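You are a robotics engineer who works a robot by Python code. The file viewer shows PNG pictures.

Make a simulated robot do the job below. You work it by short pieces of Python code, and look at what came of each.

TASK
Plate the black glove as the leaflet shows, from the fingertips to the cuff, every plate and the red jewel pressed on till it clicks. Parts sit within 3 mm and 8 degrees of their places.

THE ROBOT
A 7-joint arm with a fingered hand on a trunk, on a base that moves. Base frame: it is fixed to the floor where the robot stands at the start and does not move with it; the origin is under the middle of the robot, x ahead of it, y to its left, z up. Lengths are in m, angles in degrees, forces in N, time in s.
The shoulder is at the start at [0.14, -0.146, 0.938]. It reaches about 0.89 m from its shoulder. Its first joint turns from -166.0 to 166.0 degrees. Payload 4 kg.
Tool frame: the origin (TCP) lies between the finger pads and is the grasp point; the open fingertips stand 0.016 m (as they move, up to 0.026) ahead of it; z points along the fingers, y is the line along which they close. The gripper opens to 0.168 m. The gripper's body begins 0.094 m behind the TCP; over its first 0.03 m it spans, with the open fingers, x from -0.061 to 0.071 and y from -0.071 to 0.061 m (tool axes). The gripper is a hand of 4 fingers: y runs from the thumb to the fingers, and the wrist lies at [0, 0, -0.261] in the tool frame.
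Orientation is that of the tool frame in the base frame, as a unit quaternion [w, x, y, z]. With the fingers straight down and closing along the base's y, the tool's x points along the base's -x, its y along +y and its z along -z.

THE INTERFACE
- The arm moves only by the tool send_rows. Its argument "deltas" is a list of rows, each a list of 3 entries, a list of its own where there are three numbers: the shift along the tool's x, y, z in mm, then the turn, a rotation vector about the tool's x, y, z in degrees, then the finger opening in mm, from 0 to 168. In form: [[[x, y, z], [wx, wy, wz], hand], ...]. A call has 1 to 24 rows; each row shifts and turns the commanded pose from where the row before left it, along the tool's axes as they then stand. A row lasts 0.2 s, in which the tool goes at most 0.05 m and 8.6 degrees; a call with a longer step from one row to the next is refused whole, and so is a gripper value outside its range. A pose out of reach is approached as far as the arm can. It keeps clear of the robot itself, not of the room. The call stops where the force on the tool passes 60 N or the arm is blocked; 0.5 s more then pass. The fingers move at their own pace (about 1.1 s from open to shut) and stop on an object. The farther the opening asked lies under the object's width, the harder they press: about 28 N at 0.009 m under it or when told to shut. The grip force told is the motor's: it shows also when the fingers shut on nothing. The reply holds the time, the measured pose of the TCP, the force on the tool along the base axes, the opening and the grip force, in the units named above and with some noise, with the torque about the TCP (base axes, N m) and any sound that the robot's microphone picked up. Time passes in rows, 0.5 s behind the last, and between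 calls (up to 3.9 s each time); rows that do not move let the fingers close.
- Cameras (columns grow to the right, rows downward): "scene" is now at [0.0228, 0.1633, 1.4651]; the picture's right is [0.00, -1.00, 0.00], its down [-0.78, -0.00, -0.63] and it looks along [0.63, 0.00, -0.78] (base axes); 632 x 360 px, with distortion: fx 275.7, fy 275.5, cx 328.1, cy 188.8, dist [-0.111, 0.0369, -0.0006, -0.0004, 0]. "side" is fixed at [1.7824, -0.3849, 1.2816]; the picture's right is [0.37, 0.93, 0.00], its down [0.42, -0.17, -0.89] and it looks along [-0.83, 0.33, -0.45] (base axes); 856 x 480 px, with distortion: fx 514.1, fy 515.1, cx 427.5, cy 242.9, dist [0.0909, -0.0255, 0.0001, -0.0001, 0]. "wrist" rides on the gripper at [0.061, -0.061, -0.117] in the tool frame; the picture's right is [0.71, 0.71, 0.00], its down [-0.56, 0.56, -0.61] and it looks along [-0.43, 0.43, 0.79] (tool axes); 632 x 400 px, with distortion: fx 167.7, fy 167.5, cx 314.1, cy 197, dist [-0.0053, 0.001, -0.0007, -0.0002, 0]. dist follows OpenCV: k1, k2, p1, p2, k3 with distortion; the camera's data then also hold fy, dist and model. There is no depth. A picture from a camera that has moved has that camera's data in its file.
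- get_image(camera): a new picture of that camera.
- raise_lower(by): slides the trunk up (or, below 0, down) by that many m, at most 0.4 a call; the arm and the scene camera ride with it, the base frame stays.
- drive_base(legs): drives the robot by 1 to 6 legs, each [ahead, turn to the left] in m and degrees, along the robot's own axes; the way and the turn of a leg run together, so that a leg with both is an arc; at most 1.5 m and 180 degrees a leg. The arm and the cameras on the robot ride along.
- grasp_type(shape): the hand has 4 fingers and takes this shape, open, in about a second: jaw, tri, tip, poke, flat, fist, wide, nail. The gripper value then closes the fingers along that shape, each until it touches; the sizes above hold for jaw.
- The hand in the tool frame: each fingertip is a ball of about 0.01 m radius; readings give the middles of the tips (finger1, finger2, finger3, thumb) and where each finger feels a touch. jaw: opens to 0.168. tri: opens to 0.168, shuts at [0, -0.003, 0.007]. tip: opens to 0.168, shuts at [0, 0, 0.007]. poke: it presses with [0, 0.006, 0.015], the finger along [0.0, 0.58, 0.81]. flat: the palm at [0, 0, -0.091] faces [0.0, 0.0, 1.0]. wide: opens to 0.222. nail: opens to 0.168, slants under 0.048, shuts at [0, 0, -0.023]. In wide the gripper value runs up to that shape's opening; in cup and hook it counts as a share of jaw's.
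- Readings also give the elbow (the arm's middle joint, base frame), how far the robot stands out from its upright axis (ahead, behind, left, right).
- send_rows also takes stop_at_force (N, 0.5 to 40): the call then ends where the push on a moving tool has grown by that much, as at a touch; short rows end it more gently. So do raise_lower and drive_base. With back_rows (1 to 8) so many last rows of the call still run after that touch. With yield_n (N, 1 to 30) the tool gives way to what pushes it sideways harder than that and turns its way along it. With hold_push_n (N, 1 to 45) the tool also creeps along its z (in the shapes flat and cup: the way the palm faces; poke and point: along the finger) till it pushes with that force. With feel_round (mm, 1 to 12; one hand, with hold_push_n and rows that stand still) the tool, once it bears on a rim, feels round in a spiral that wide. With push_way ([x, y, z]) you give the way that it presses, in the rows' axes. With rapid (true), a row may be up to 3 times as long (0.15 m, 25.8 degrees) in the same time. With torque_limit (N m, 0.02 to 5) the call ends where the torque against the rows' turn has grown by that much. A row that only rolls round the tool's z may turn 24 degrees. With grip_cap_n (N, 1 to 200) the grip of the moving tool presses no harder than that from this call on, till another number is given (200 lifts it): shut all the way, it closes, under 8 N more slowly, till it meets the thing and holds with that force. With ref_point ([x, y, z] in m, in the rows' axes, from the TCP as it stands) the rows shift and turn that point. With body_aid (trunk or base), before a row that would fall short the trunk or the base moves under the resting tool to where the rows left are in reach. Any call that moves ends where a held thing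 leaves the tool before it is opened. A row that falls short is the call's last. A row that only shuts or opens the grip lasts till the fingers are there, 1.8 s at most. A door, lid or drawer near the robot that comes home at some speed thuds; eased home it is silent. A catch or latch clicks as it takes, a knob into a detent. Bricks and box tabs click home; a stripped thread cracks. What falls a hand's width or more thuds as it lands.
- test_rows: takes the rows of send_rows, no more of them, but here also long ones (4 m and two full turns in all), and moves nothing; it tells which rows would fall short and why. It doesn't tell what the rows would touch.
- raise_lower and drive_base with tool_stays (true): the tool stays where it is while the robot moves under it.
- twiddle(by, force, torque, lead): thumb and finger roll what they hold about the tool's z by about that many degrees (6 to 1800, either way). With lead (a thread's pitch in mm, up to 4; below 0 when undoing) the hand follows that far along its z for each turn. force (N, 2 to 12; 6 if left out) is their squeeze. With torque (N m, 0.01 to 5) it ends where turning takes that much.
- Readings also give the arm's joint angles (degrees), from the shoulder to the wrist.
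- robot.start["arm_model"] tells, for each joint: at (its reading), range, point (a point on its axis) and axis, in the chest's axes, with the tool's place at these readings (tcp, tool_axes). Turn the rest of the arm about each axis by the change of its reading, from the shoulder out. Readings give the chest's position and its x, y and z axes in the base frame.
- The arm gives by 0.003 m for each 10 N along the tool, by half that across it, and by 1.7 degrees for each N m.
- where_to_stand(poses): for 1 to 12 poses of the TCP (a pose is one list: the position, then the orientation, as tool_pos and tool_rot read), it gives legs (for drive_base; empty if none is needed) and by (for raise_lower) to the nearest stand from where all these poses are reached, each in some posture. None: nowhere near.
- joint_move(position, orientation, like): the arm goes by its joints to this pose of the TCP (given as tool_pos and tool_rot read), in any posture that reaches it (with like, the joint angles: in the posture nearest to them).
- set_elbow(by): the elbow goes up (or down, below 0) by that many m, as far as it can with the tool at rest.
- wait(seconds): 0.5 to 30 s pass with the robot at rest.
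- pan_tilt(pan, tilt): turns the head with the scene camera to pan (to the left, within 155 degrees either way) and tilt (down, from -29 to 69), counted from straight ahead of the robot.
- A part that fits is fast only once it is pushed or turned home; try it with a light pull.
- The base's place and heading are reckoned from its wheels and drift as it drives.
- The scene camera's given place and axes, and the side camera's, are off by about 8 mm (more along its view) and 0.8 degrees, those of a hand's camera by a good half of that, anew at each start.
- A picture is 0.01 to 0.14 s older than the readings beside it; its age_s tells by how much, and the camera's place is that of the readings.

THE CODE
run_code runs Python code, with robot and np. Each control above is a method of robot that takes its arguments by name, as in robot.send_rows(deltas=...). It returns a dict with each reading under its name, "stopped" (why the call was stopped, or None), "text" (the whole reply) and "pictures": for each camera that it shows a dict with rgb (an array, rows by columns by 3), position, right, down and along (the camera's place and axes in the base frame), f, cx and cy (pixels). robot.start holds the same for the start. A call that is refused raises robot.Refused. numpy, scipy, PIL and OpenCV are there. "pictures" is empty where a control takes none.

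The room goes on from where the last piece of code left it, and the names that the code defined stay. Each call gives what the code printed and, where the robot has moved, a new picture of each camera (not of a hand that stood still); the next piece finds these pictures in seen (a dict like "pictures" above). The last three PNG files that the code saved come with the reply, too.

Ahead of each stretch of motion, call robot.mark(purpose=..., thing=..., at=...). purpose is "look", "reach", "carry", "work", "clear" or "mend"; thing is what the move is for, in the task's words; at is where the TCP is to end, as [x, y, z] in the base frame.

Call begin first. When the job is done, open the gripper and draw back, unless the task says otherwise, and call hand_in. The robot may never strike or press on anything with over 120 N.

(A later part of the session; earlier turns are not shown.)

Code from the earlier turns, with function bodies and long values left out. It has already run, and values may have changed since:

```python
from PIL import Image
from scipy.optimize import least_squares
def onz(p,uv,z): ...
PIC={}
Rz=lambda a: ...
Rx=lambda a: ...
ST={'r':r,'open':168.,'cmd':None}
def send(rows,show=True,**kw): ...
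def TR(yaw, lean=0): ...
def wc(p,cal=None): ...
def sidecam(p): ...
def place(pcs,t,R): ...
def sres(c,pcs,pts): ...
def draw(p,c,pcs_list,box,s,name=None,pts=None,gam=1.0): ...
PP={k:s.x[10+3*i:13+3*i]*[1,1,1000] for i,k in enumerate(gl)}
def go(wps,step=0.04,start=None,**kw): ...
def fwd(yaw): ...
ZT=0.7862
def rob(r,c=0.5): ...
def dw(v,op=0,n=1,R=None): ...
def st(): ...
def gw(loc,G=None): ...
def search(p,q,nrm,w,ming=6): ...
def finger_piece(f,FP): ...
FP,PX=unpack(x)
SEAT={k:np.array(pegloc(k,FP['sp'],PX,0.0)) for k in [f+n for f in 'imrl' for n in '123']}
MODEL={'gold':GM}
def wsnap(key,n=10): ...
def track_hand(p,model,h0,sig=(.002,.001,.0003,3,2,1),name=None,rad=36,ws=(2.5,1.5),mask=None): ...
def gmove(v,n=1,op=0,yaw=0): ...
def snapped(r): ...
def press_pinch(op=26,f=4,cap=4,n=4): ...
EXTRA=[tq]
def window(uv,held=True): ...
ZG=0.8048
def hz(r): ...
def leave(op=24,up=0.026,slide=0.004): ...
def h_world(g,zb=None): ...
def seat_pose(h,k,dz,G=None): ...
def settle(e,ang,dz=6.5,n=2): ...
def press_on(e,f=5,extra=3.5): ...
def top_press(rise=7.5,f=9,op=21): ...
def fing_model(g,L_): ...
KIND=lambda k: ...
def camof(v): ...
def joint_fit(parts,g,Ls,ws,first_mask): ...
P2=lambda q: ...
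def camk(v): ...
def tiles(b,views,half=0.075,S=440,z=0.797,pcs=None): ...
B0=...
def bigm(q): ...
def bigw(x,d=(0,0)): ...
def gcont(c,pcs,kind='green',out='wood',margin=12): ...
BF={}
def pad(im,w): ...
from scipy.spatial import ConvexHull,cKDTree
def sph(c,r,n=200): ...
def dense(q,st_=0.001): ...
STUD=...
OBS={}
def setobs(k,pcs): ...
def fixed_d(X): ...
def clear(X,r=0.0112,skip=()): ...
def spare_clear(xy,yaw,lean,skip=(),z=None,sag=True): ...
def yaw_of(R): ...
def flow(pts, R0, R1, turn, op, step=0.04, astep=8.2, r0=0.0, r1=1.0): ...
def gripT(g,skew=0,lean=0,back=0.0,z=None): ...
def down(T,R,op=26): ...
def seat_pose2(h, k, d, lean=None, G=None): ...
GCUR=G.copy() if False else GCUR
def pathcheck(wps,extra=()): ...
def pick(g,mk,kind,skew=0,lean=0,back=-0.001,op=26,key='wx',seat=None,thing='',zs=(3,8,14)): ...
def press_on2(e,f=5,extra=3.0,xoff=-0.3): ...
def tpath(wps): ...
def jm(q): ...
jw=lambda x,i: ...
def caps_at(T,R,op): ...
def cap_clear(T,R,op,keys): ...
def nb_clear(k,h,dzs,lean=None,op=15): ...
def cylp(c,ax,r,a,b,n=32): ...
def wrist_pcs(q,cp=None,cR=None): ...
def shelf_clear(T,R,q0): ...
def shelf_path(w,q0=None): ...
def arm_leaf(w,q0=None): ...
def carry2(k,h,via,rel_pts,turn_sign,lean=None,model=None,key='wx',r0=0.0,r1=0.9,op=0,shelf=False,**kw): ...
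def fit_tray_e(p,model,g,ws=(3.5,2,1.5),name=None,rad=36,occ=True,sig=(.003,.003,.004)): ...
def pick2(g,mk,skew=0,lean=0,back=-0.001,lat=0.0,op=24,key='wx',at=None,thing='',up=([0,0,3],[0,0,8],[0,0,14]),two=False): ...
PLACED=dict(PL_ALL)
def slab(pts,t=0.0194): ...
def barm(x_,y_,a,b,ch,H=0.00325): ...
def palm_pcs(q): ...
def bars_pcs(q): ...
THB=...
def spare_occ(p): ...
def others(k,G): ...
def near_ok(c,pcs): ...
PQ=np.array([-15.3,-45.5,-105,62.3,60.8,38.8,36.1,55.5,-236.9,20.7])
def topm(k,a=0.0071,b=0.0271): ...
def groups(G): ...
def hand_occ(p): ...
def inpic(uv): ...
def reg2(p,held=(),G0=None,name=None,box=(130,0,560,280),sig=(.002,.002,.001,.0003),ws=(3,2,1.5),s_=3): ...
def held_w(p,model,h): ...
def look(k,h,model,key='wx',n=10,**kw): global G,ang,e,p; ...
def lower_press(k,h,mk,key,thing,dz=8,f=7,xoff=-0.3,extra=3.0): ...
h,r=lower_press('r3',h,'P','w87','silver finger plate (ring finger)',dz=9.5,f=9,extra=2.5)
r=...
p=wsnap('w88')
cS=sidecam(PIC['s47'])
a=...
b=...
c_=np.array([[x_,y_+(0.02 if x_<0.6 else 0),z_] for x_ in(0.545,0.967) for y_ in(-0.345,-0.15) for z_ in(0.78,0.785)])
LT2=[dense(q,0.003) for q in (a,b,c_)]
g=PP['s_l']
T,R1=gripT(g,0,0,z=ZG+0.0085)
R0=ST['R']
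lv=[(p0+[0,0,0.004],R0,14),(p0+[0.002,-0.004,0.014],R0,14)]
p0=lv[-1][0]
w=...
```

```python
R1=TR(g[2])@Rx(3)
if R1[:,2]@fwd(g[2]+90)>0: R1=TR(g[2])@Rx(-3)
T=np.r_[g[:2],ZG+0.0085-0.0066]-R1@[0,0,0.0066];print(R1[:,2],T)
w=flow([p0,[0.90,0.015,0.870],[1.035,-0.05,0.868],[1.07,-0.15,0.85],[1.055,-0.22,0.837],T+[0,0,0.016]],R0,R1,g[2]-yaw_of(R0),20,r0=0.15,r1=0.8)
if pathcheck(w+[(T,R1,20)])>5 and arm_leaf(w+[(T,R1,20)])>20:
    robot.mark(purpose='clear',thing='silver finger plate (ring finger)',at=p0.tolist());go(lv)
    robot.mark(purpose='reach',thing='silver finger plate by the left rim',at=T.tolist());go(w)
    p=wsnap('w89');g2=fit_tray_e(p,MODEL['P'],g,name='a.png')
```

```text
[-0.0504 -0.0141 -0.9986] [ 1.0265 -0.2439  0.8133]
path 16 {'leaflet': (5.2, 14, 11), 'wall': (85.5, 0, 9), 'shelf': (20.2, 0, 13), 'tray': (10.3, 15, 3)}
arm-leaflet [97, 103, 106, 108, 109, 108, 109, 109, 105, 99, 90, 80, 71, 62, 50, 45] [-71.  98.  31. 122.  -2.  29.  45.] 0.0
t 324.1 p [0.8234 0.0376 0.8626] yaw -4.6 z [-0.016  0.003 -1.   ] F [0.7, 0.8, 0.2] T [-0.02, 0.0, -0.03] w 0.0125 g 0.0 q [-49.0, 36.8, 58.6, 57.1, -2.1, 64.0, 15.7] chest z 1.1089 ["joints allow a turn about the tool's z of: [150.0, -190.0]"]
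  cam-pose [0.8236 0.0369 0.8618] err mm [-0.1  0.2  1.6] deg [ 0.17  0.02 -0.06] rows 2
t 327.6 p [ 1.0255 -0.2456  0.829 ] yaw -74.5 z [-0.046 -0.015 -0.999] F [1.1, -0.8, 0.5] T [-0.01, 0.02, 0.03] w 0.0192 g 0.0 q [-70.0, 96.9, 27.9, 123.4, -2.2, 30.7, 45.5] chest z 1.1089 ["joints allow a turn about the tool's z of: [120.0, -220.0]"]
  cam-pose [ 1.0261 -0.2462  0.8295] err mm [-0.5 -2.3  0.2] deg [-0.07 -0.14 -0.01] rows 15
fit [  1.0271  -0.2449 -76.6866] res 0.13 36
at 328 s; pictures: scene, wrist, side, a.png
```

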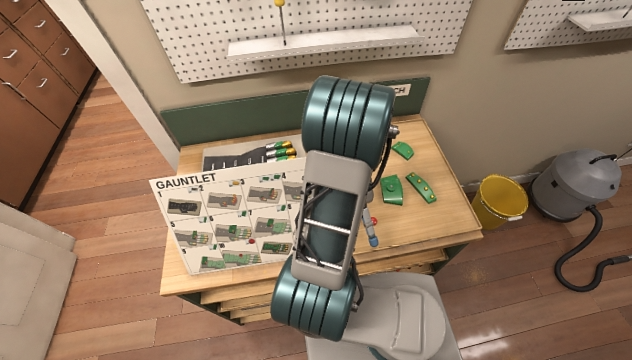

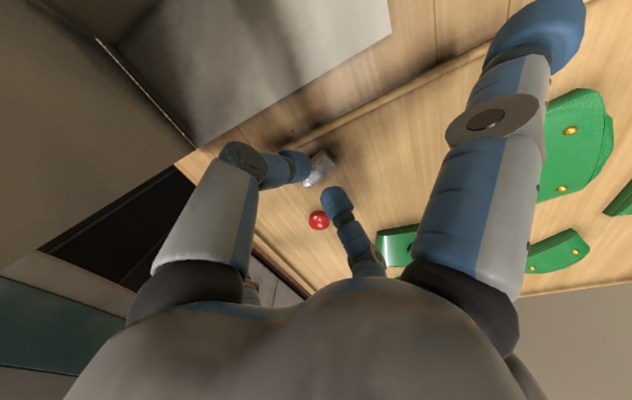

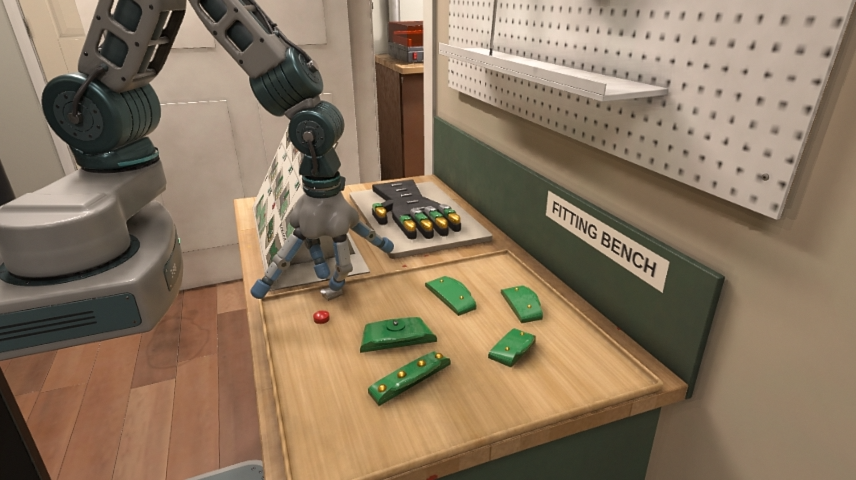

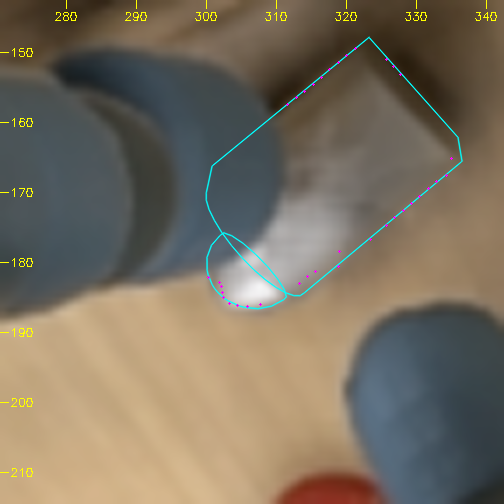

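```python
g=np.array([1.027,-0.2447,-75.5]);T=np.r_[g[:2],ZG+0.0082-0.0066]-R1@[0,0,0.0066]
r=go([(T+[0,0,0.004],R1,20,0.007),(T,R1,20,0.002)],stop_at_force=3)
assert not r['stopped']
robot.mark(purpose='work',thing='silver finger plate (slide it off the rim)',at=(T+[0.013,0.005,0]).tolist())
r=send([[[0,0,0],[0,0,0],0]],grip_cap_n=3);print(r['fingertips'])
st();r=send(dw([13,5,0],0,4),hold_push_n=2.5)
t_=st();g=np.array([t_[0],t_[1],-75.5]);robot.mark(purpose='reach',thing='silver finger plate',at=gripT(g)[0].tolist())
go([(t_,ST['R'],24),(np.r_[g[:2],ZG+0.0075],TR(g[2]),24)])
p=wsnap('w90');g2=fit_tray_e(p,MODEL['P'],g,name='a.png');print(spare_clear(g2,g2[2],0,('s_l',)))
```

```text
t 328.8 p [ 1.0295 -0.2421  0.8137] yaw -74.3 z [-0.048 -0.017 -0.999] F [-0.4, -0.1, 0.4] T [0.05, 0.0, 0.02] w 0.0192 g 0.0 q [-69.1, 96.1, 31.1, 122.6, -2.2, 28.6, 45.2] chest z 1.1089 ["joints allow a turn about the tool's z of: [120.0, -220.0]"]
  cam-pose [ 1.0299 -0.2431  0.8134] err mm [2.6 1.5 0.4] deg [-0.08 -0.22  0.09] rows 4
t 330.1 p [ 1.0268 -0.2428  0.8139] yaw -74.3 z [-0.048 -0.017 -0.999] F [-0.9, -0.1, 3.6] T [-0.02, -0.01, 0.04] w 0.0 g 3.1 q [-69.1, 96.2, 30.9, 122.6, -2.2, 28.7, 45.3] chest z 1.109 ['mean force: [0.03, -0.12, 0.97]', 'touch: [-, [-0.0041, 0.0095, 0.0158], -, [-0.0055, -0.008, 0.0175]]', "joints allow a turn about the tool's z of: [120.0, -220.0]"]
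[[0.1216, 0.0, -0.0101], [0.0005, 0.0103, 0.0069], [-0.121, 0.0002, -0.0099], [-0.0001, -0.0082, 0.0069]]
t 331.3 p [ 1.0409 -0.2401  0.8153] yaw -74.3 z [-0.05  -0.017 -0.999] F [-2.0, -1.1, 4.4] T [-0.02, 0.03, 0.01] w 0.0 g 3.5 q [-67.3, 95.9, 31.6, 121.2, -2.2, 29.6, 43.7] chest z 1.1089 ['touch: [-, [-0.0024, 0.0079, 0.0153], -, [-0.0044, -0.0074, 0.0168]]', "joints allow a turn about the tool's z of: [120.0, -220.0]"]
t 332.8 p [ 1.0392 -0.2403  0.8125] yaw -75.6 z [ 0.002  0.003 -1.   ] F [0.1, 0.9, 0.1] T [-0.02, -0.03, -0.01] w 0.0234 g 0.0 q [-69.5, 96.0, 31.2, 122.7, 0.0, 25.8, 46.0] chest z 1.1089 ["joints allow a turn about the tool's z of: [120.0, -220.0]"]
  cam-pose [ 1.0416 -0.2389  0.8121] err mm [ 1.3  0.8 -0.2] deg [ 0.28 -0.14 -0.19] rows 2
fit [  1.0418  -0.2404 -77.6745] res 0.27 40
[(np.float64(7.8), 'rim'), (np.float64(2.7), 'rim')]
at 333 s; pictures: scene, wrist, side, a.png
```

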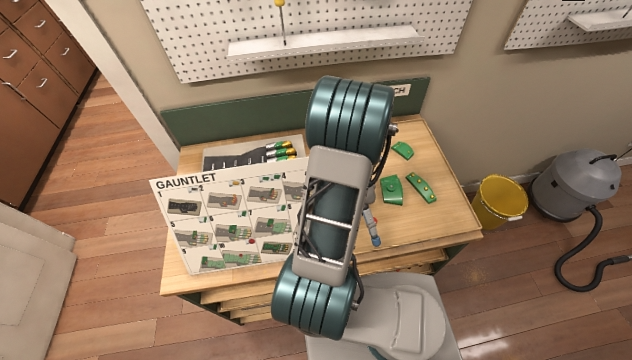

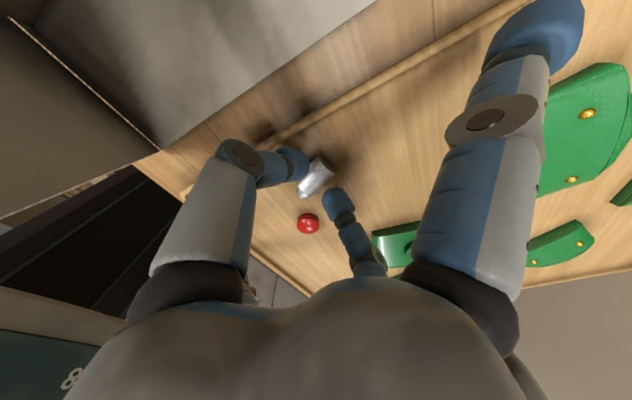

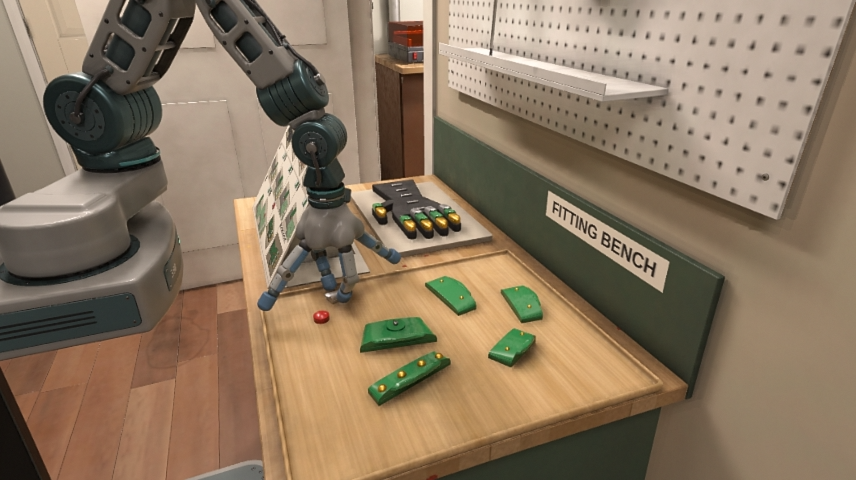

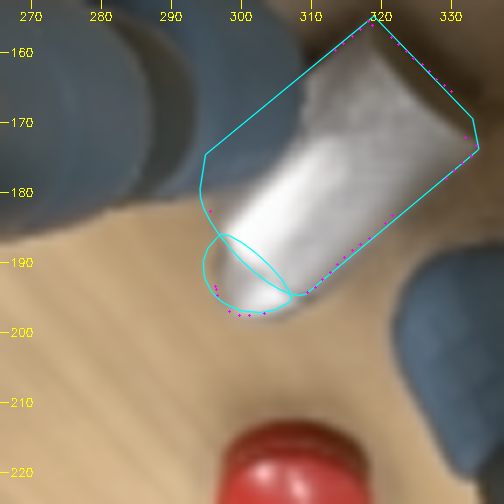

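```python
g=g2.copy();g[2]=-76.5;T,R1=gripT(g,0,0,back=-0.0005)
go([(T+[0,0,0.002],R1,24,0.003)]);r=press_pinch(24);h0=h_world(g);h0[1]=0.001;print(h0)
robot.mark(purpose='carry',thing='silver finger plate',at=(gw(SEAT['i3'],GCUR)+[0,0,0.018]).tolist())
st();r=send(dw([0,0,3])+dw([1,1,8])+dw([6,7,11]));print(r['fingertips']);p=wsnap('w91');h0[2]=hz(r)
h,im=track_hand(p,MODEL['P'],h0,sig=(.003,.0015,.0003,4,2,1),ws=(3.5,2.5,1.5),name='b.png')
```

```text
t 333.7 p [ 1.0406 -0.2407  0.8055] yaw -76.0 z [ 0.002 -0.004 -1.   ] F [-0.7, 0.9, 0.3] T [-0.01, 0.03, 0.02] w 0.0234 g 0.1 q [-69.1, 95.7, 32.4, 122.5, 0.2, 25.3, 46.4] chest z 1.1089 ["joints allow a turn about the tool's z of: [120.0, -220.0]"]
  cam-pose [ 1.0412 -0.2411  0.8066] err mm [-0.8 -0.3 -0.2] deg [-0.35  0.01  0.42] rows 2
t 335.6 p [ 1.0409 -0.2397  0.8037] yaw -76.0 z [ 0.    -0.003 -1.   ] F [-0.6, 0.1, 3.8] T [0.01, 0.05, -0.02] w 0.016 g 3.5 q [-69.0, 95.6, 32.8, 122.5, 0.1, 25.0, 46.4] chest z 1.1089 ['mean force: [-0.64, -0.12, 2.76]', 'touch: [-, [0.0, 0.012, 0.0094], -, [0.0014, -0.0123, 0.0116]]', "joints allow a turn about the tool's z of: [120.0, -220.0]"]
  tips [[0.1168, -0.0003, -0.0072], [0.0002, 0.0181, 0.0053], [-0.1157, 0.0006, -0.0069], [-0.0006, -0.017, 0.0073]]
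[ 0.0005  0.001   0.0176 -0.4254  0.1958  0.0565]
t 336.7 p [ 1.0486 -0.2301  0.8249] yaw -76.0 z [ 0.002 -0.004 -1.   ] F [-0.6, -0.2, -0.4] T [-0.02, 0.01, 0.02] w 0.0157 g 3.9 q [-67.5, 94.5, 29.7, 121.0, 0.2, 29.5, 45.9] chest z 1.1089 ['touch: [-, [-0.0009, 0.0115, 0.0084], -, [0.0004, -0.0091, 0.0072]]', "joints allow a turn about the tool's z of: [120.0, -220.0]"]
[[0.107, 0.0001, 0.0], [-0.0004, 0.0181, 0.0077], [-0.1079, 0.0002, -0.0004], [-0.0005, -0.0162, 0.0067]]
in hand mm [-0.2  1.9 18.8] deg [ 2.4 -0.3 -0.1] res 0.21 43
at 337 s; pictures: scene, wrist, side, b.png
```

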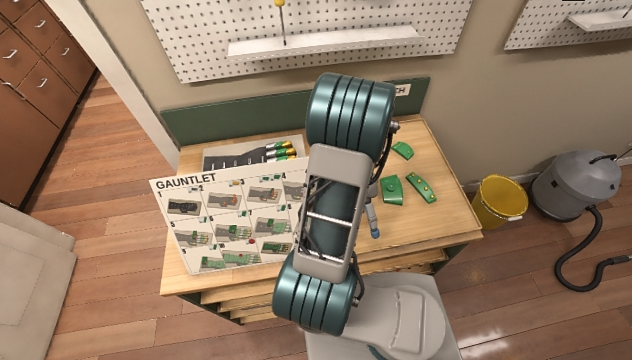

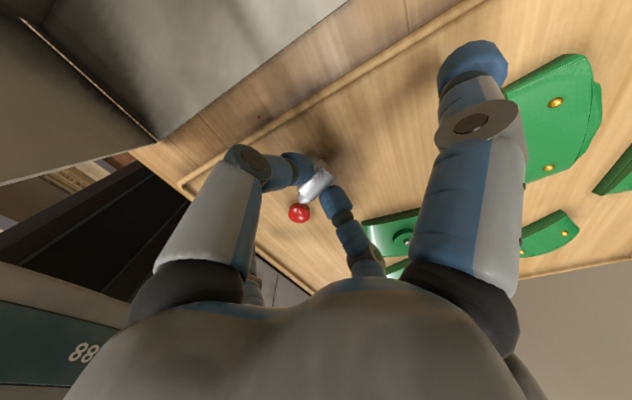

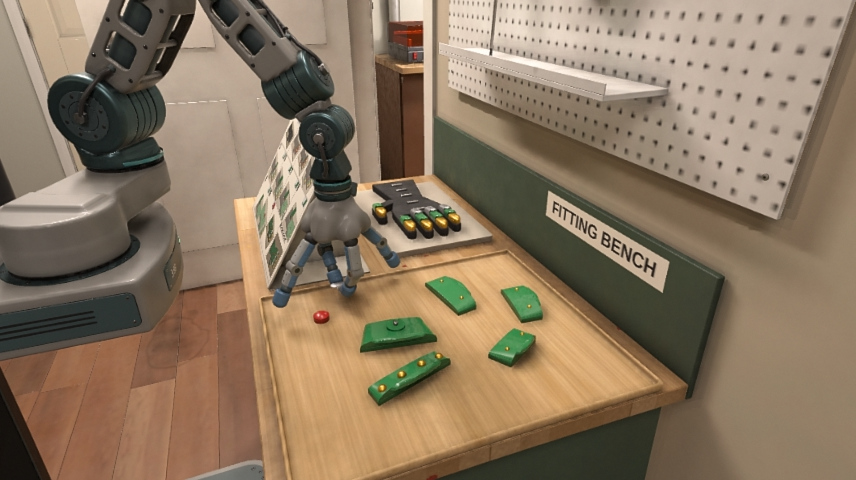

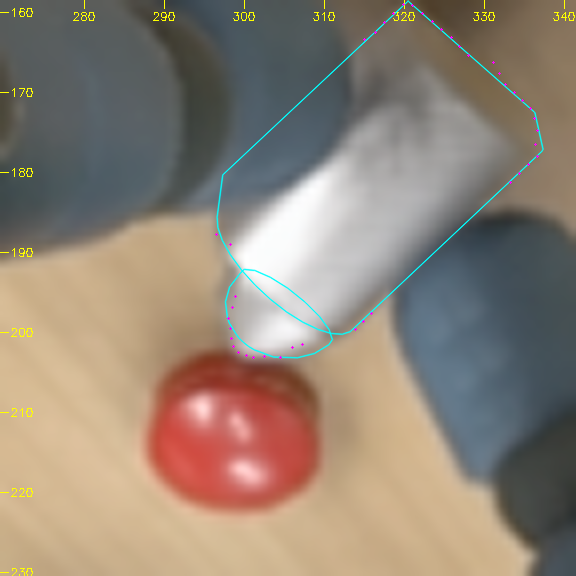

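```python
OBS.pop('s_l')
h=carry2('i3',h,[[1.066,-0.18,0.847],[1.045,-0.085,0.868],[0.92,-0.04,0.87]],[[14,0,28],[-2,0,22],[-2,0,14]],0,lean=0,model=MODEL['P'],key='w92',r0=0.2,r1=0.8)
```

```text
path 16 {'leaflet': (32.2, 0, 11), 'wall': (150.2, 13, 9), 'shelf': (81.5, 12, 13), 'tray': (31.0, 0, 3)}
arm-leaflet [57, 65, 73, 82, 93, 101, 101, 99, 100, 102, 102, 100, 98, 95, 89, 84] [-60.  48.  49.  77.   0.  54.  14.] 0.0
t 340.3 p [ 0.8149 -0.0328  0.8479] yaw -5.4 z [ 0.     0.002 -1.   ] F [-0.4, 0.5, 0.4] T [0.02, 0.01, 0.0] w 0.0157 g 4.2 q [-59.3, 46.8, 48.4, 78.7, -0.1, 52.7, 14.9] chest z 1.1058 ['touch: [-, [-0.0008, 0.0113, 0.0077], -, [0.0002, -0.0095, 0.0085]]', "joints allow a turn about the tool's z of: [160.0, -190.0]"]
  cam-pose [ 0.8165 -0.0318  0.8484] err mm [ 1.7 -0.5 -0.4] deg [ 0.09 -0.01 -0.23] rows 16
in hand mm [-0.3  1.9 18.7] deg [ 3.1 -0.2 -0.1] res 0.26 43
reg2 d [0.07 0.43 0.42 0.12] sd [0.06 0.07 0.09 0.03] n [182, 226, 137] res 0.24
plate from seat i3 [-0.25 -0.79 13.3 ] yaw,pitch,roll [ 0.3 -0.2  0. ]
at 340 s; pictures: scene, wrist, side, b.png, a.png
```

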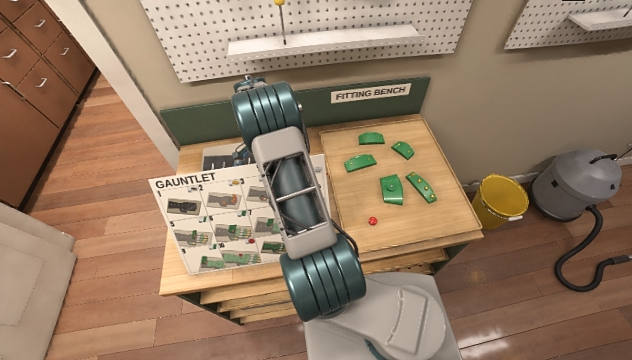

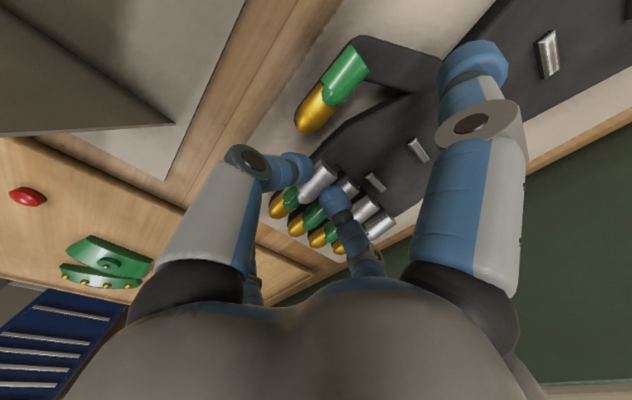

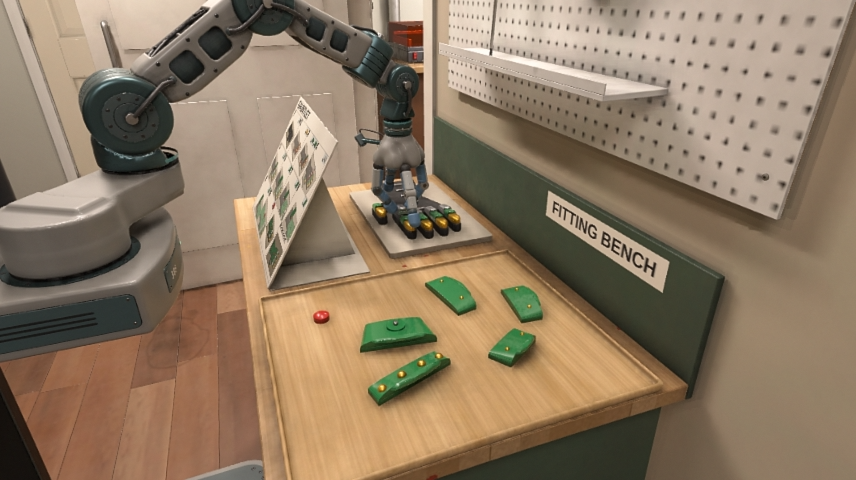

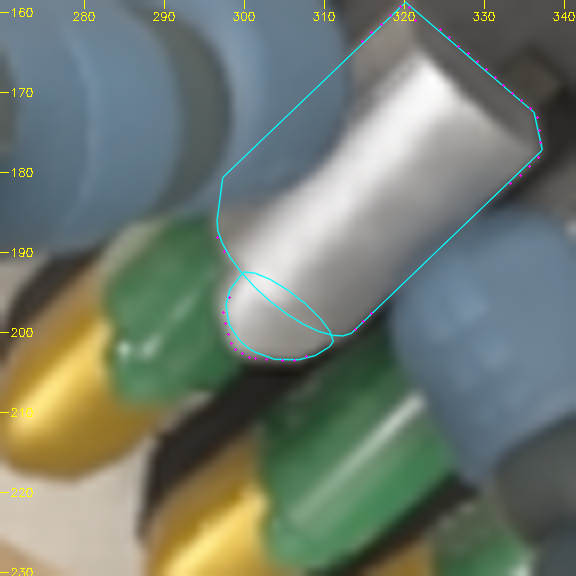

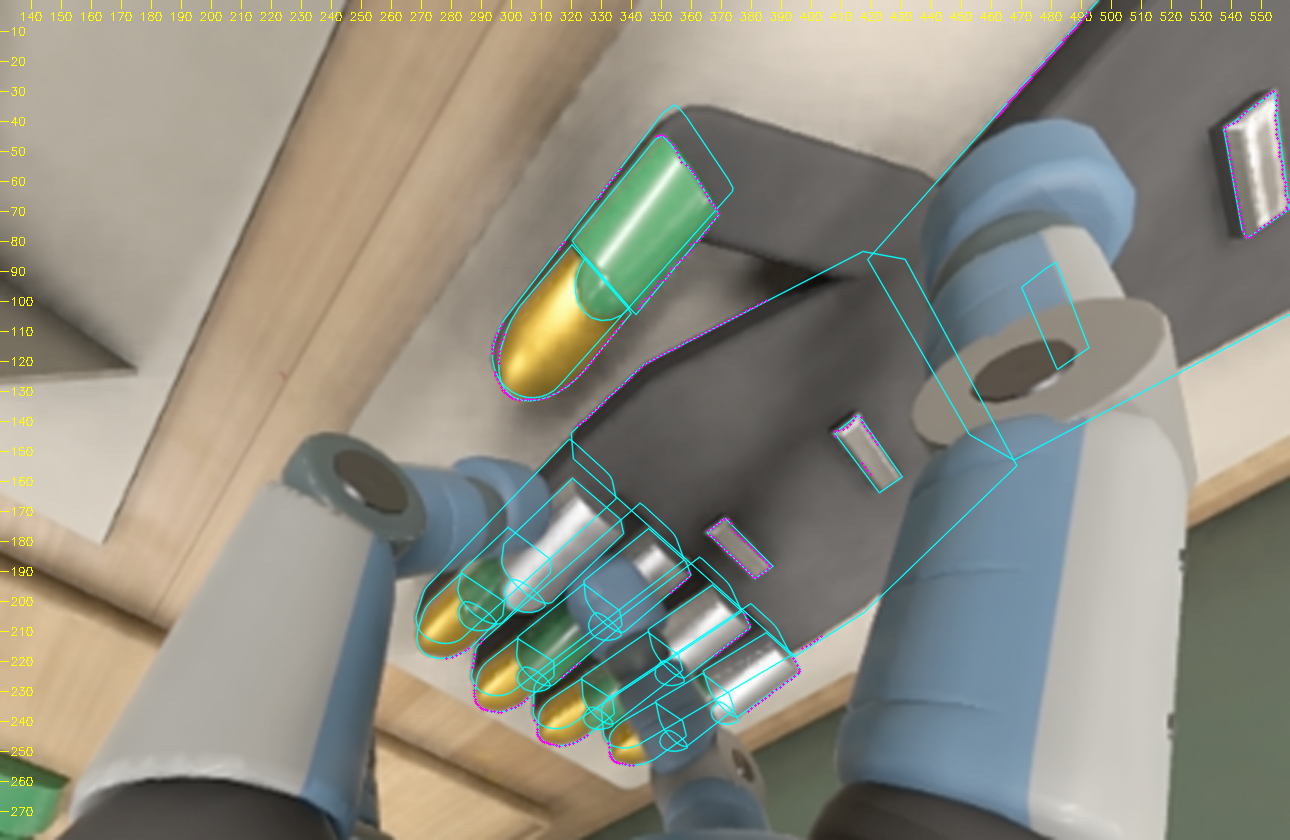

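```python
h,r=lower_press('i3',h,'P','w93','silver finger plate (index finger)',f=9,extra=3.5,xoff=-0.6)
```

```text
t 343.2 p [ 0.8161 -0.0298  0.836 ] yaw -5.4 z [-0.002  0.006 -1.   ] F [-0.4, -2.2, 6.7] T [0.07, -0.01, 0.04] w 0.0161 g 4.2 q [-58.9, 46.3, 50.2, 78.5, -0.1, 50.9, 14.9] chest z 1.1056 ['touch: [-, [0.0002, 0.0172, 0.008], -, [0.0002, -0.0102, 0.008]]', "joints allow a turn about the tool's z of: [160.0, -190.0]"]
NO SNAP [[0.107, 0.0001, 0.0], [0.0003, 0.0156, 0.0059], [-0.1079, 0.0002, -0.0004], [-0.0004, -0.0173, 0.0068]]
in hand mm [-1.   1.1 18.6] deg [ 3.4 -0.1  0. ] res 0.27 40
reg2 d [-0.81 -0.29  0.09 -0.01] sd [0.07 0.06 0.09 0.03] n [201, 228, 96] res 0.29
plate from seat i3 [-0.2   0.05  0.5 ] yaw,pitch,roll [0.8 0.  0.4]
at 343 s; pictures: scene, wrist, side, b.png, a.png
```

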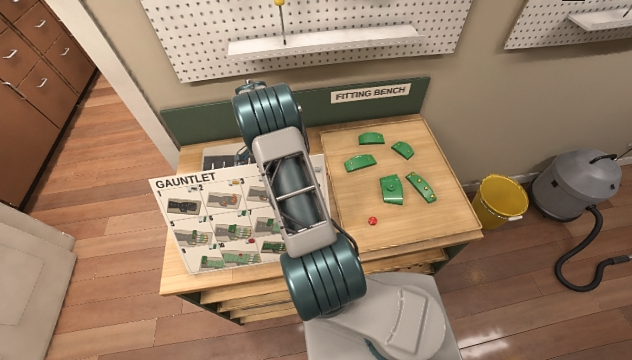

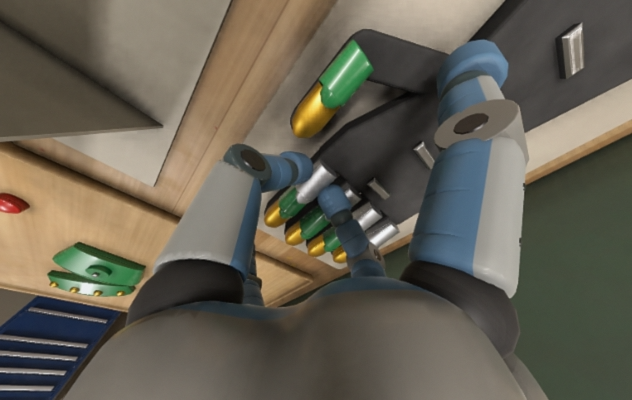

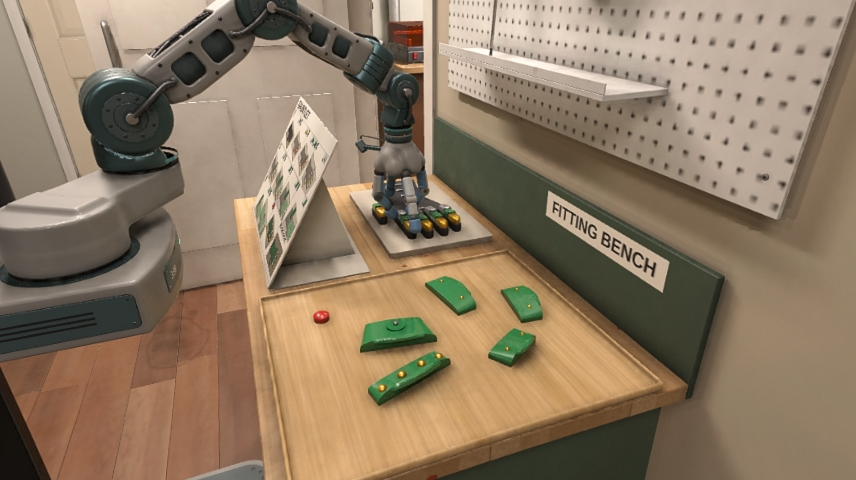

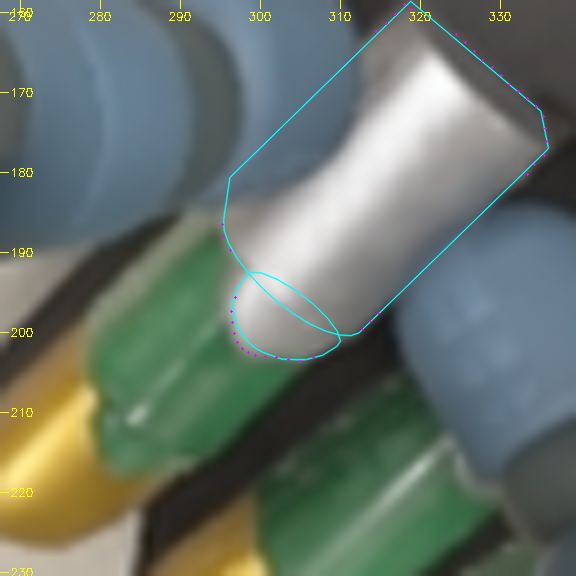

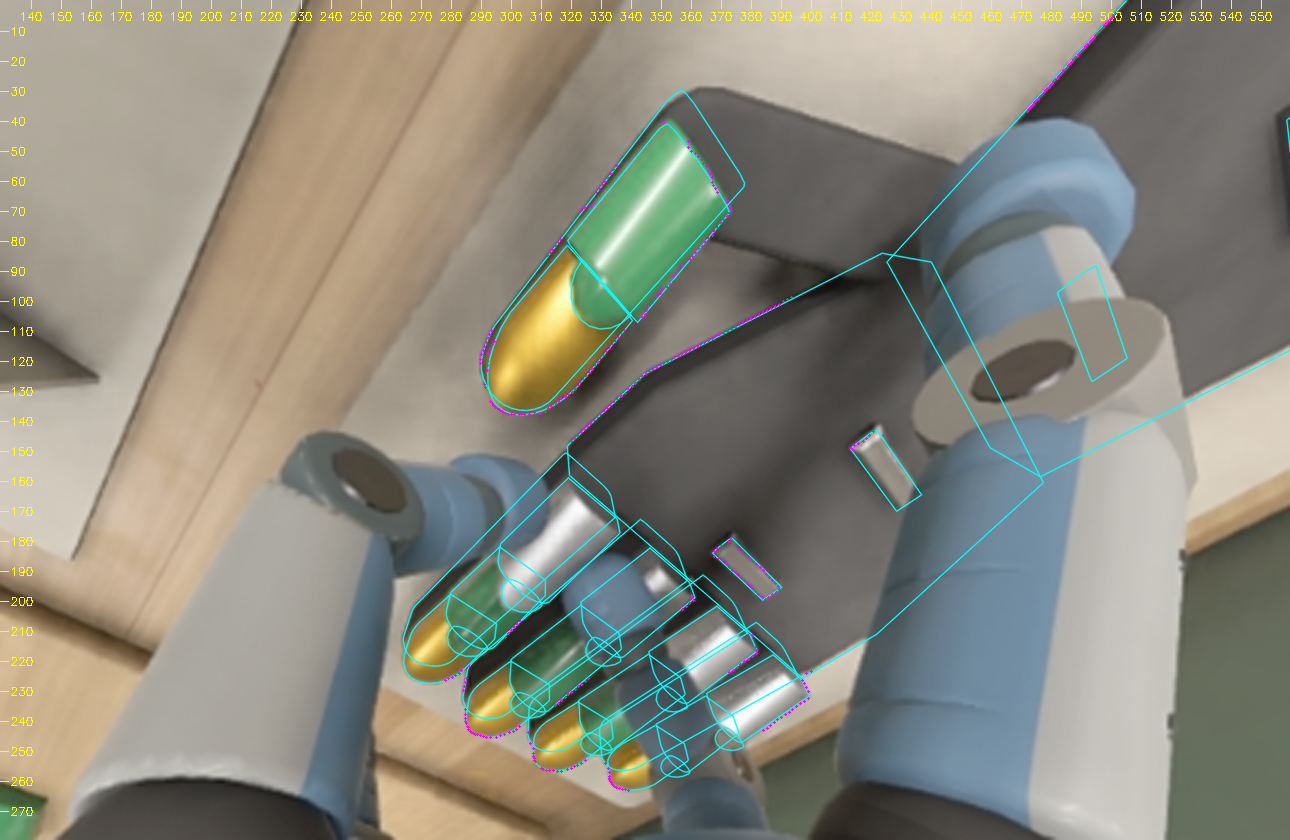

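```python
r=top_press(rise=9,op=19)
p=wsnap('w94');G=reg2(p,[gw(q+SEAT['i3'],GCUR) for q in MODEL['P']],name='a.png')
```

```text
t 344.7 p [ 0.8158 -0.0309  0.8392] yaw -5.3 z [-0.002  0.002 -1.   ] F [0.6, 0.8, 0.3] T [0.01, 0.02, -0.01] w 0.0173 g 4.0 q [-58.8, 46.2, 49.5, 78.6, -0.2, 51.7, 15.0] chest z 1.1071 ['touch: [-, [-0.001, 0.0107, 0.0079], -, [-0.0003, -0.0083, 0.0093]]', "joints allow a turn about the tool's z of: [160.0, -190.0]"]
[[0.1128, -0.0003, -0.0044], [0.0, 0.0182, 0.0062], [-0.1147, -0.0005, -0.0049], [-0.0002, -0.0166, 0.0061]] False
t 346.8 p [ 0.8158 -0.0297  0.8333] yaw -5.4 z [-0.004  0.008 -1.   ] F [1.2, -0.6, 8.1] T [0.15, -0.03, -0.04] w 0.018 g 4.1 q [-58.7, 46.1, 50.2, 78.7, -0.1, 50.6, 15.0] chest z 1.1074 ['touch: [-, [-0.0004, 0.0165, 0.0069], -, [-0.0006, -0.0101, 0.0089]]', "joints allow a turn about the tool's z of: [160.0, -190.0]", 'heard: snap']
SNAP [[0.1078, 0.0004, -0.0001], [0.0001, 0.0159, 0.004], [-0.1075, 0.0006, 0.0002], [0.0001, -0.017, 0.0071]]
reg2 d [-0.09 -0.18  0.06  0.03] sd [0.05 0.06 0.07 0.03] n [210, 237, 139] res 0.22
at 347 s; pictures: scene, wrist, side, a.png
```

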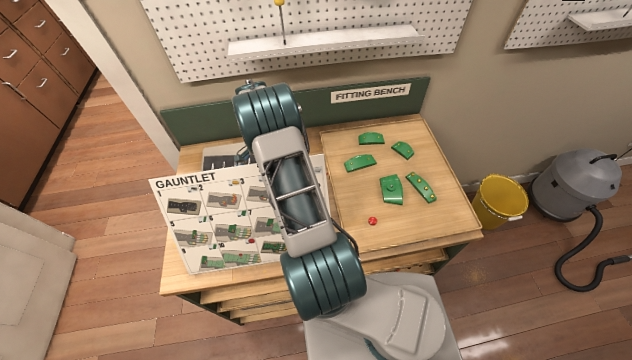

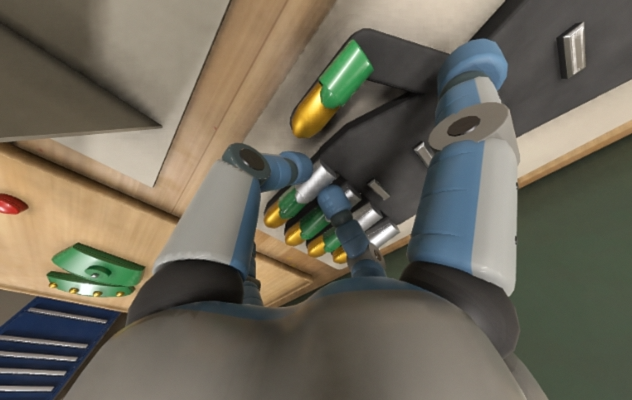

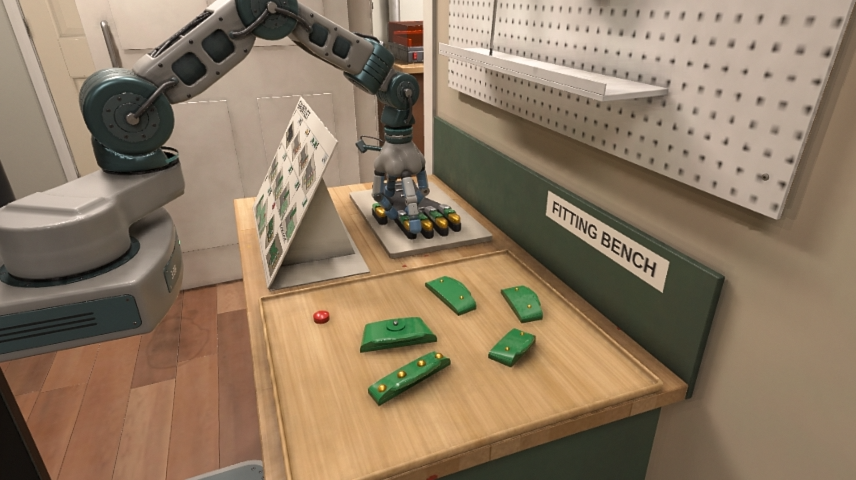

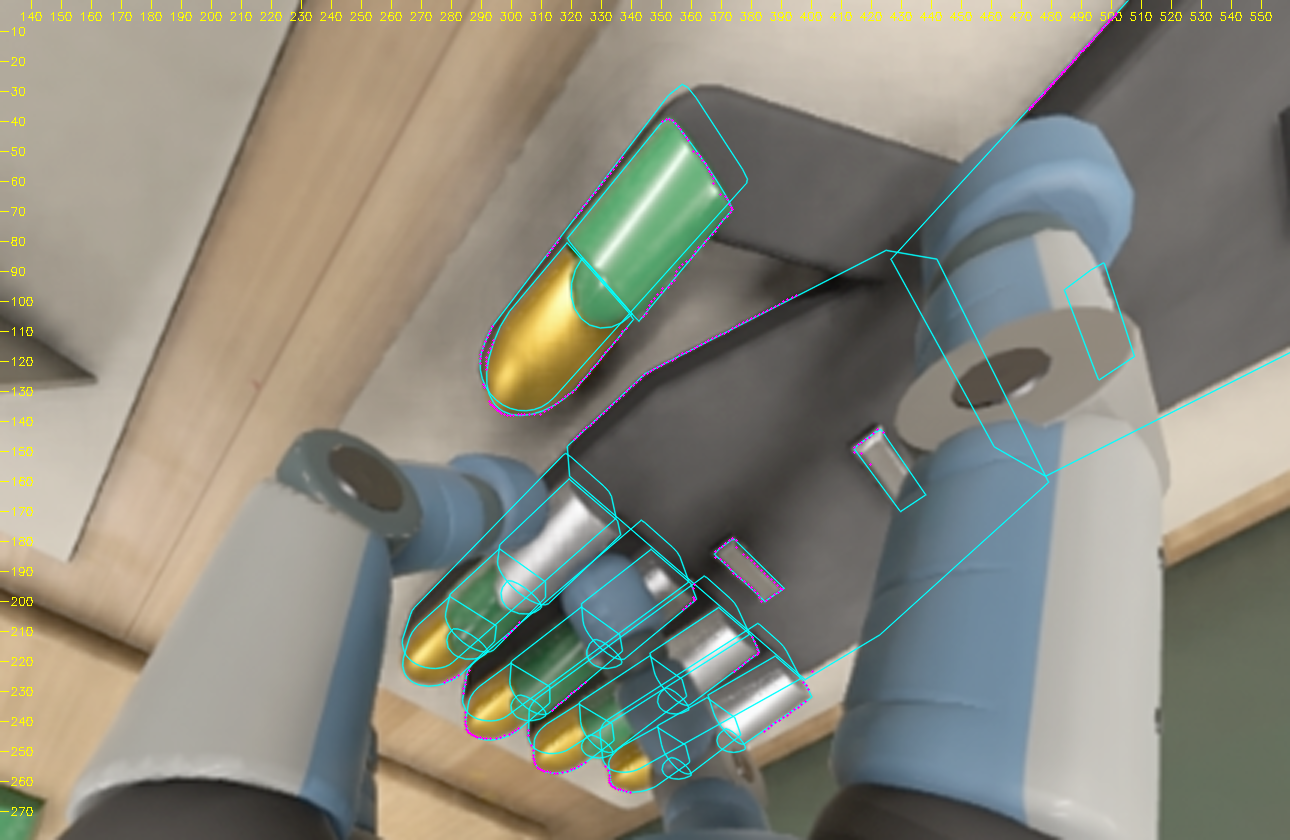

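```python
PLACED['i3']='P'
BV={'kn':['s47','w27','w31','w23','w52','w75','w76'],'bk':['s47','w14','w36','w23','w56','w58','w52'],'c1':['s47','w36','w41','w84','w85','w79'],'c2':['s47','w12','w69','w84','w70'],'c3':['s47','w13','w18','w91','w90','w79']}
for b in B0:
    cs=[camk(v) for v in BV[b]];x0_=BF[b].copy();x0_[6:]=[12.1,21.1,7.3,8,7.4,0.72*x0_[5],4.5,17]
    x=np.r_[x0_,np.zeros(2*len(cs))];xs=np.r_[.001,.001,1,np.ones(11),np.full(2*len(cs),.001)]
    for cs_ in (1.5,0.6,0.4):
        pts=[gcont(c,bigw(x[:14],x[14+2*i:16+2*i])) for i,c in enumerate(cs)]
        f_=lambda x:np.r_[np.concatenate([rob(sres(c,bigw(x[:14],x[14+2*i:16+2*i]),pts[i]),cs_) for i,c in enumerate(cs)]),x[14:]/0.001,(x[3:14]-x0_[3:])/np.r_[4,4,4,.4,.4,.4,.4,.3,1,.3,.3]]
        s=least_squares(f_,x,x_scale=xs,max_nfev=20);x=s.x
    BF[b]=x[:14];print(b,x[:3].round(4),x[3:14].round(1),np.median(np.abs(s.fun)).round(2))
    MODEL[b]=bigm(BF[b][3:]);setobs(b,place(MODEL[b]+STUD[b],np.r_[BF[b][:2],ZT],Rz(BF[b][2])))
def glove_obs():
    for s_,mk in PLACED.items(): setobs('P'+s_,place(MODEL[mk]+STUD.get(mk,[]),gw(SEAT[s_],GCUR),Rz(GCUR[3]))) if 'P'+s_ not in OBS else None
    if 'glove' not in OBS: setobs('glove',[gw(q,GCUR) for q in [finger_piece(f,FP) for f in 'imrl']+EXTRA+palm_pcs(PQ)+[THB-[0,0,0.001]]])
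glove_obs()
def seat_clear(k,sk,ln,fw,op,dz=0,sags=((0.124,-0.011),(0.116,-0.005),(0.107,-0.0005))):
    g_=np.r_[gw(SEAT[k],GCUR)[:2],GCUR[3]];T,R=gripT(g_,sk,ln,back=-fw,z=GCUR[2]+0.0186+dz)
    o=[[clear(T+R@[sg*a,0,b]) for a,b in sags] for sg in(-1,1)]
    cc_=cap_clear(T,R,op,[q for q in OBS if q[0]=='P' or q=='glove']);return o,{a:b for a,b in cc_.items() if min(b)<2}
g=BF['kn'][:3]
for sk,ln in ((0,3),(3,2),(6,0),(6,1),(8,0)):
    T,R=gripT(g,sk,ln,back=-0.002);print(sk,ln,spare_clear(T,g[2]+sk,ln,('kn',)))
for sk,ln in ((0,0),(3,0),(3,-1.5),(6,0),(6,-2)): print(sk,ln,*seat_clear('kn',sk,ln,0.002,122),sep='\n   ')
```

```text
kn [ 1.285  -0.1975 16.5677] [29.8 60.2 63.  11.9 21.3  7.1  7.9  7.7 43.7  4.7 16.8] 0.25
Traceback (most recent call last):
  File "code155", line 7, in <module>
    pts=[gcont(c,bigw(x[:14],x[14+2*i:16+2*i])) for i,c in enumerate(cs)]
         ~~~~~^^^^^^^^^^^^^^^^^^^^^^^^^^^^^^^^^
  File "code88", line 16, in gcont
    e,o2=search(c,q[ok],n[ok],1.5);Q.append(e[o2])
         ~~~~~~^^^^^^^^^^^^^^^^^^^
  File "code45", line 32, in search
    pr=pr+cv2.remap(im,xy[...,0].astype(np.float32),xy[...,1].astype(np.float32),cv2.INTER_CUBIC)/3
          ~~~~~~~~~^^^^^^^^^^^^^^^^^^^^^^^^^^^^^^^^^^^^^^^^^^^^^^^^^^^^^^^^^^^^^^^^^^^^^^^^^^^^^^
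cv2.error: OpenCV(4.12.0) /io/opencv/modules/imgproc/src/imgwarp.cpp:1703: error: (-215:Assertion failed) !_map1.empty() in function 'remap'
at 347 s; pictures: none, as the robot has not moved
```

```python
_search=search
def search(p,q,nrm,w,ming=6):
    if len(q)==0: return np.zeros((0,2)),np.zeros(0,bool)
    return _search(p,q,nrm,w,ming)
for b in ('bk','c1','c2','c3'):
    vs=[]
    for v in BV[b]:
        try:
            if len(gcont(camk(v),bigw(BF[b])))>15: vs.append(v)
        except Exception as ex: pass
    BV[b]=vs;cs=[camk(v) for v in vs];x0_=BF[b].copy();x0_[6:]=[12.1,21.1,7.3,8,7.4,0.72*x0_[5],4.5,17]
    x=np.r_[x0_,np.zeros(2*len(cs))];xs=np.r_[.001,.001,1,np.ones(11),np.full(2*len(cs),.001)]
    for cs_ in (1.5,0.6,0.4):
        pts=[gcont(c,bigw(x[:14],x[14+2*i:16+2*i])) for i,c in enumerate(cs)]
        f_=lambda x:np.r_[np.concatenate([rob(sres(c,bigw(x[:14],x[14+2*i:16+2*i]),pts[i]),cs_) for i,c in enumerate(cs)]),x[14:]/0.001,(x[3:14]-x0_[3:])/np.r_[4,4,4,.4,.4,.4,.4,.3,1,.3,.3]]
        s=least_squares(f_,x,x_scale=xs,max_nfev=20);x=s.x
    BF[b]=x[:14];print(b,vs,x[:3].round(4),x[3:14].round(1),np.median(np.abs(s.fun)).round(2))
    MODEL[b]=bigm(BF[b][3:]);setobs(b,place(MODEL[b]+STUD[b],np.r_[BF[b][:2],ZT],Rz(BF[b][2])))
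def glove_obs():
    for s_,mk in PLACED.items(): setobs('P'+s_,place(MODEL[mk]+STUD.get(mk,[]),gw(SEAT[s_],GCUR),Rz(GCUR[3]))) if 'P'+s_ not in OBS else None
    if 'glove' not in OBS: setobs('glove',[gw(q,GCUR) for q in [finger_piece(f,FP) for f in 'imrl']+EXTRA+palm_pcs(PQ)+[THB-[0,0,0.001]]])
glove_obs()
def seat_clear(k,sk,ln,fw,op,dz=0,sags=((0.124,-0.011),(0.116,-0.005),(0.107,-0.0005))):
    g_=np.r_[gw(SEAT[k],GCUR)[:2],GCUR[3]];T,R=gripT(g_,sk,ln,back=-fw,z=GCUR[2]+0.0186+dz)
    o=[[(float(c_[0]),c_[1]) for c_ in (clear(T+R@[sg*a,0,b]) for a,b in sags)] for sg in(-1,1)]
    cc_=cap_clear(T,R,op,[q for q in OBS if q[0]=='P' or q=='glove']);return o,{a:b for a,b in cc_.items() if min(b)<2}
g=BF['kn'][:3]
for sk,ln in ((0,3),(3,2),(6,0),(6,1),(8,0)):
    T,R=gripT(g,sk,ln,back=-0.002);print(sk,ln,spare_clear(T,g[2]+sk,ln,('kn',)))
for sk,ln in ((0,0),(3,0),(3,-1.5),(6,0),(6,-2)): print(sk,ln,*seat_clear('kn',sk,ln,0.002,122),sep='\n   ')
Image.fromarray(np.vstack([pad(tiles(b,BV[b][-4:],S=400,pcs=bigw(BF[b])+place(STUD[b],np.r_[BF[b][:2],ZT],Rz(BF[b][2]))),1600) for b in ('kn','bk','c1')])).save('a.png')
```

```text
bk ['s47', 'w14', 'w36', 'w23', 'w56', 'w58', 'w52'] [  1.1845  -0.1807 -10.9737] [57.5 45.6 59.5 12.3 21.4  7.3  8.1  7.6 40.5  4.6 16.8] 0.21
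c1 ['s47', 'w36', 'w41', 'w84', 'w85', 'w79'] [ 1.2877 -0.0298 28.8931] [37.8 39.3 37.3 11.9 21.6  7.2  8.3  7.2 26.   4.5 17.1] 0.16
c2 ['s47', 'w12', 'w69', 'w84', 'w70'] [ 1.1912  0.0469 79.5965] [37.  47.6 45.2 12.3 21.2  7.5  7.9  7.3 30.8  4.6 17. ] 0.16
c3 ['s47', 'w13', 'w18', 'w91', 'w90', 'w79'] [ 1.1181 -0.0537 97.4305] [36.5 55.4 53.3 12.3 21.8  7.3  8.2  7.6 36.3  4.9 17.3] 0.21
0 3 [(np.float64(2.3), 'floor'), (-0.7, 'bk')]
3 2 [(np.float64(4.2), 'floor'), (-1.4, 'bk')]
6 0 [(np.float64(7.9), 'floor'), (-3.5, 'bk')]
6 1 [(np.float64(6.0), 'floor'), (-1.9, 'bk')]
8 0 [(np.float64(7.9), 'floor'), (-2.2, 'bk')]
0
   0
   [[(14.9, 'Pr1'), (7.0, 'Pr1'), (1.3, 'Pr1')], [(18.4, 'glove'), (12.4, 'glove'), (7.9, 'glove')]]
   {'Pt1': [140.4, -3.5]}
3
   0
   [[(12.2, 'Pr1'), (3.9, 'Pr1'), (-2.3, 'Pr1')], [(18.4, 'glove'), (12.4, 'glove'), (7.9, 'glove')]]
   {'Pt1': [140.2, -2.4]}
3
   -1.5
   [[(14.6, 'Pr1'), (6.2, 'Pr1'), (-0.1, 'Pr1')], [(15.2, 'glove'), (9.4, 'glove'), (5.1, 'glove')]]
   {'Pt1': [140.2, -2.4]}
6
   0
   [[(10.4, 'Pr1'), (1.7, 'Pr1'), (-4.9, 'Pr1')], [(18.4, 'glove'), (12.4, 'glove'), (7.9, 'glove')]]
   {'Pt1': [139.9, -0.8], 'Pi3': [105.2, 1.9]}
6
   -2
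   [[(13.8, 'Pr1'), (5.1, 'Pr1'), (-1.5, 'Pr1')], [(14.1, 'glove'), (8.4, 'glove'), (4.2, 'glove')]]
   {'Pt1': [139.8, -0.9], 'Pi3': [105.2, 1.9]}
at 347 s; pictures: a.png
```

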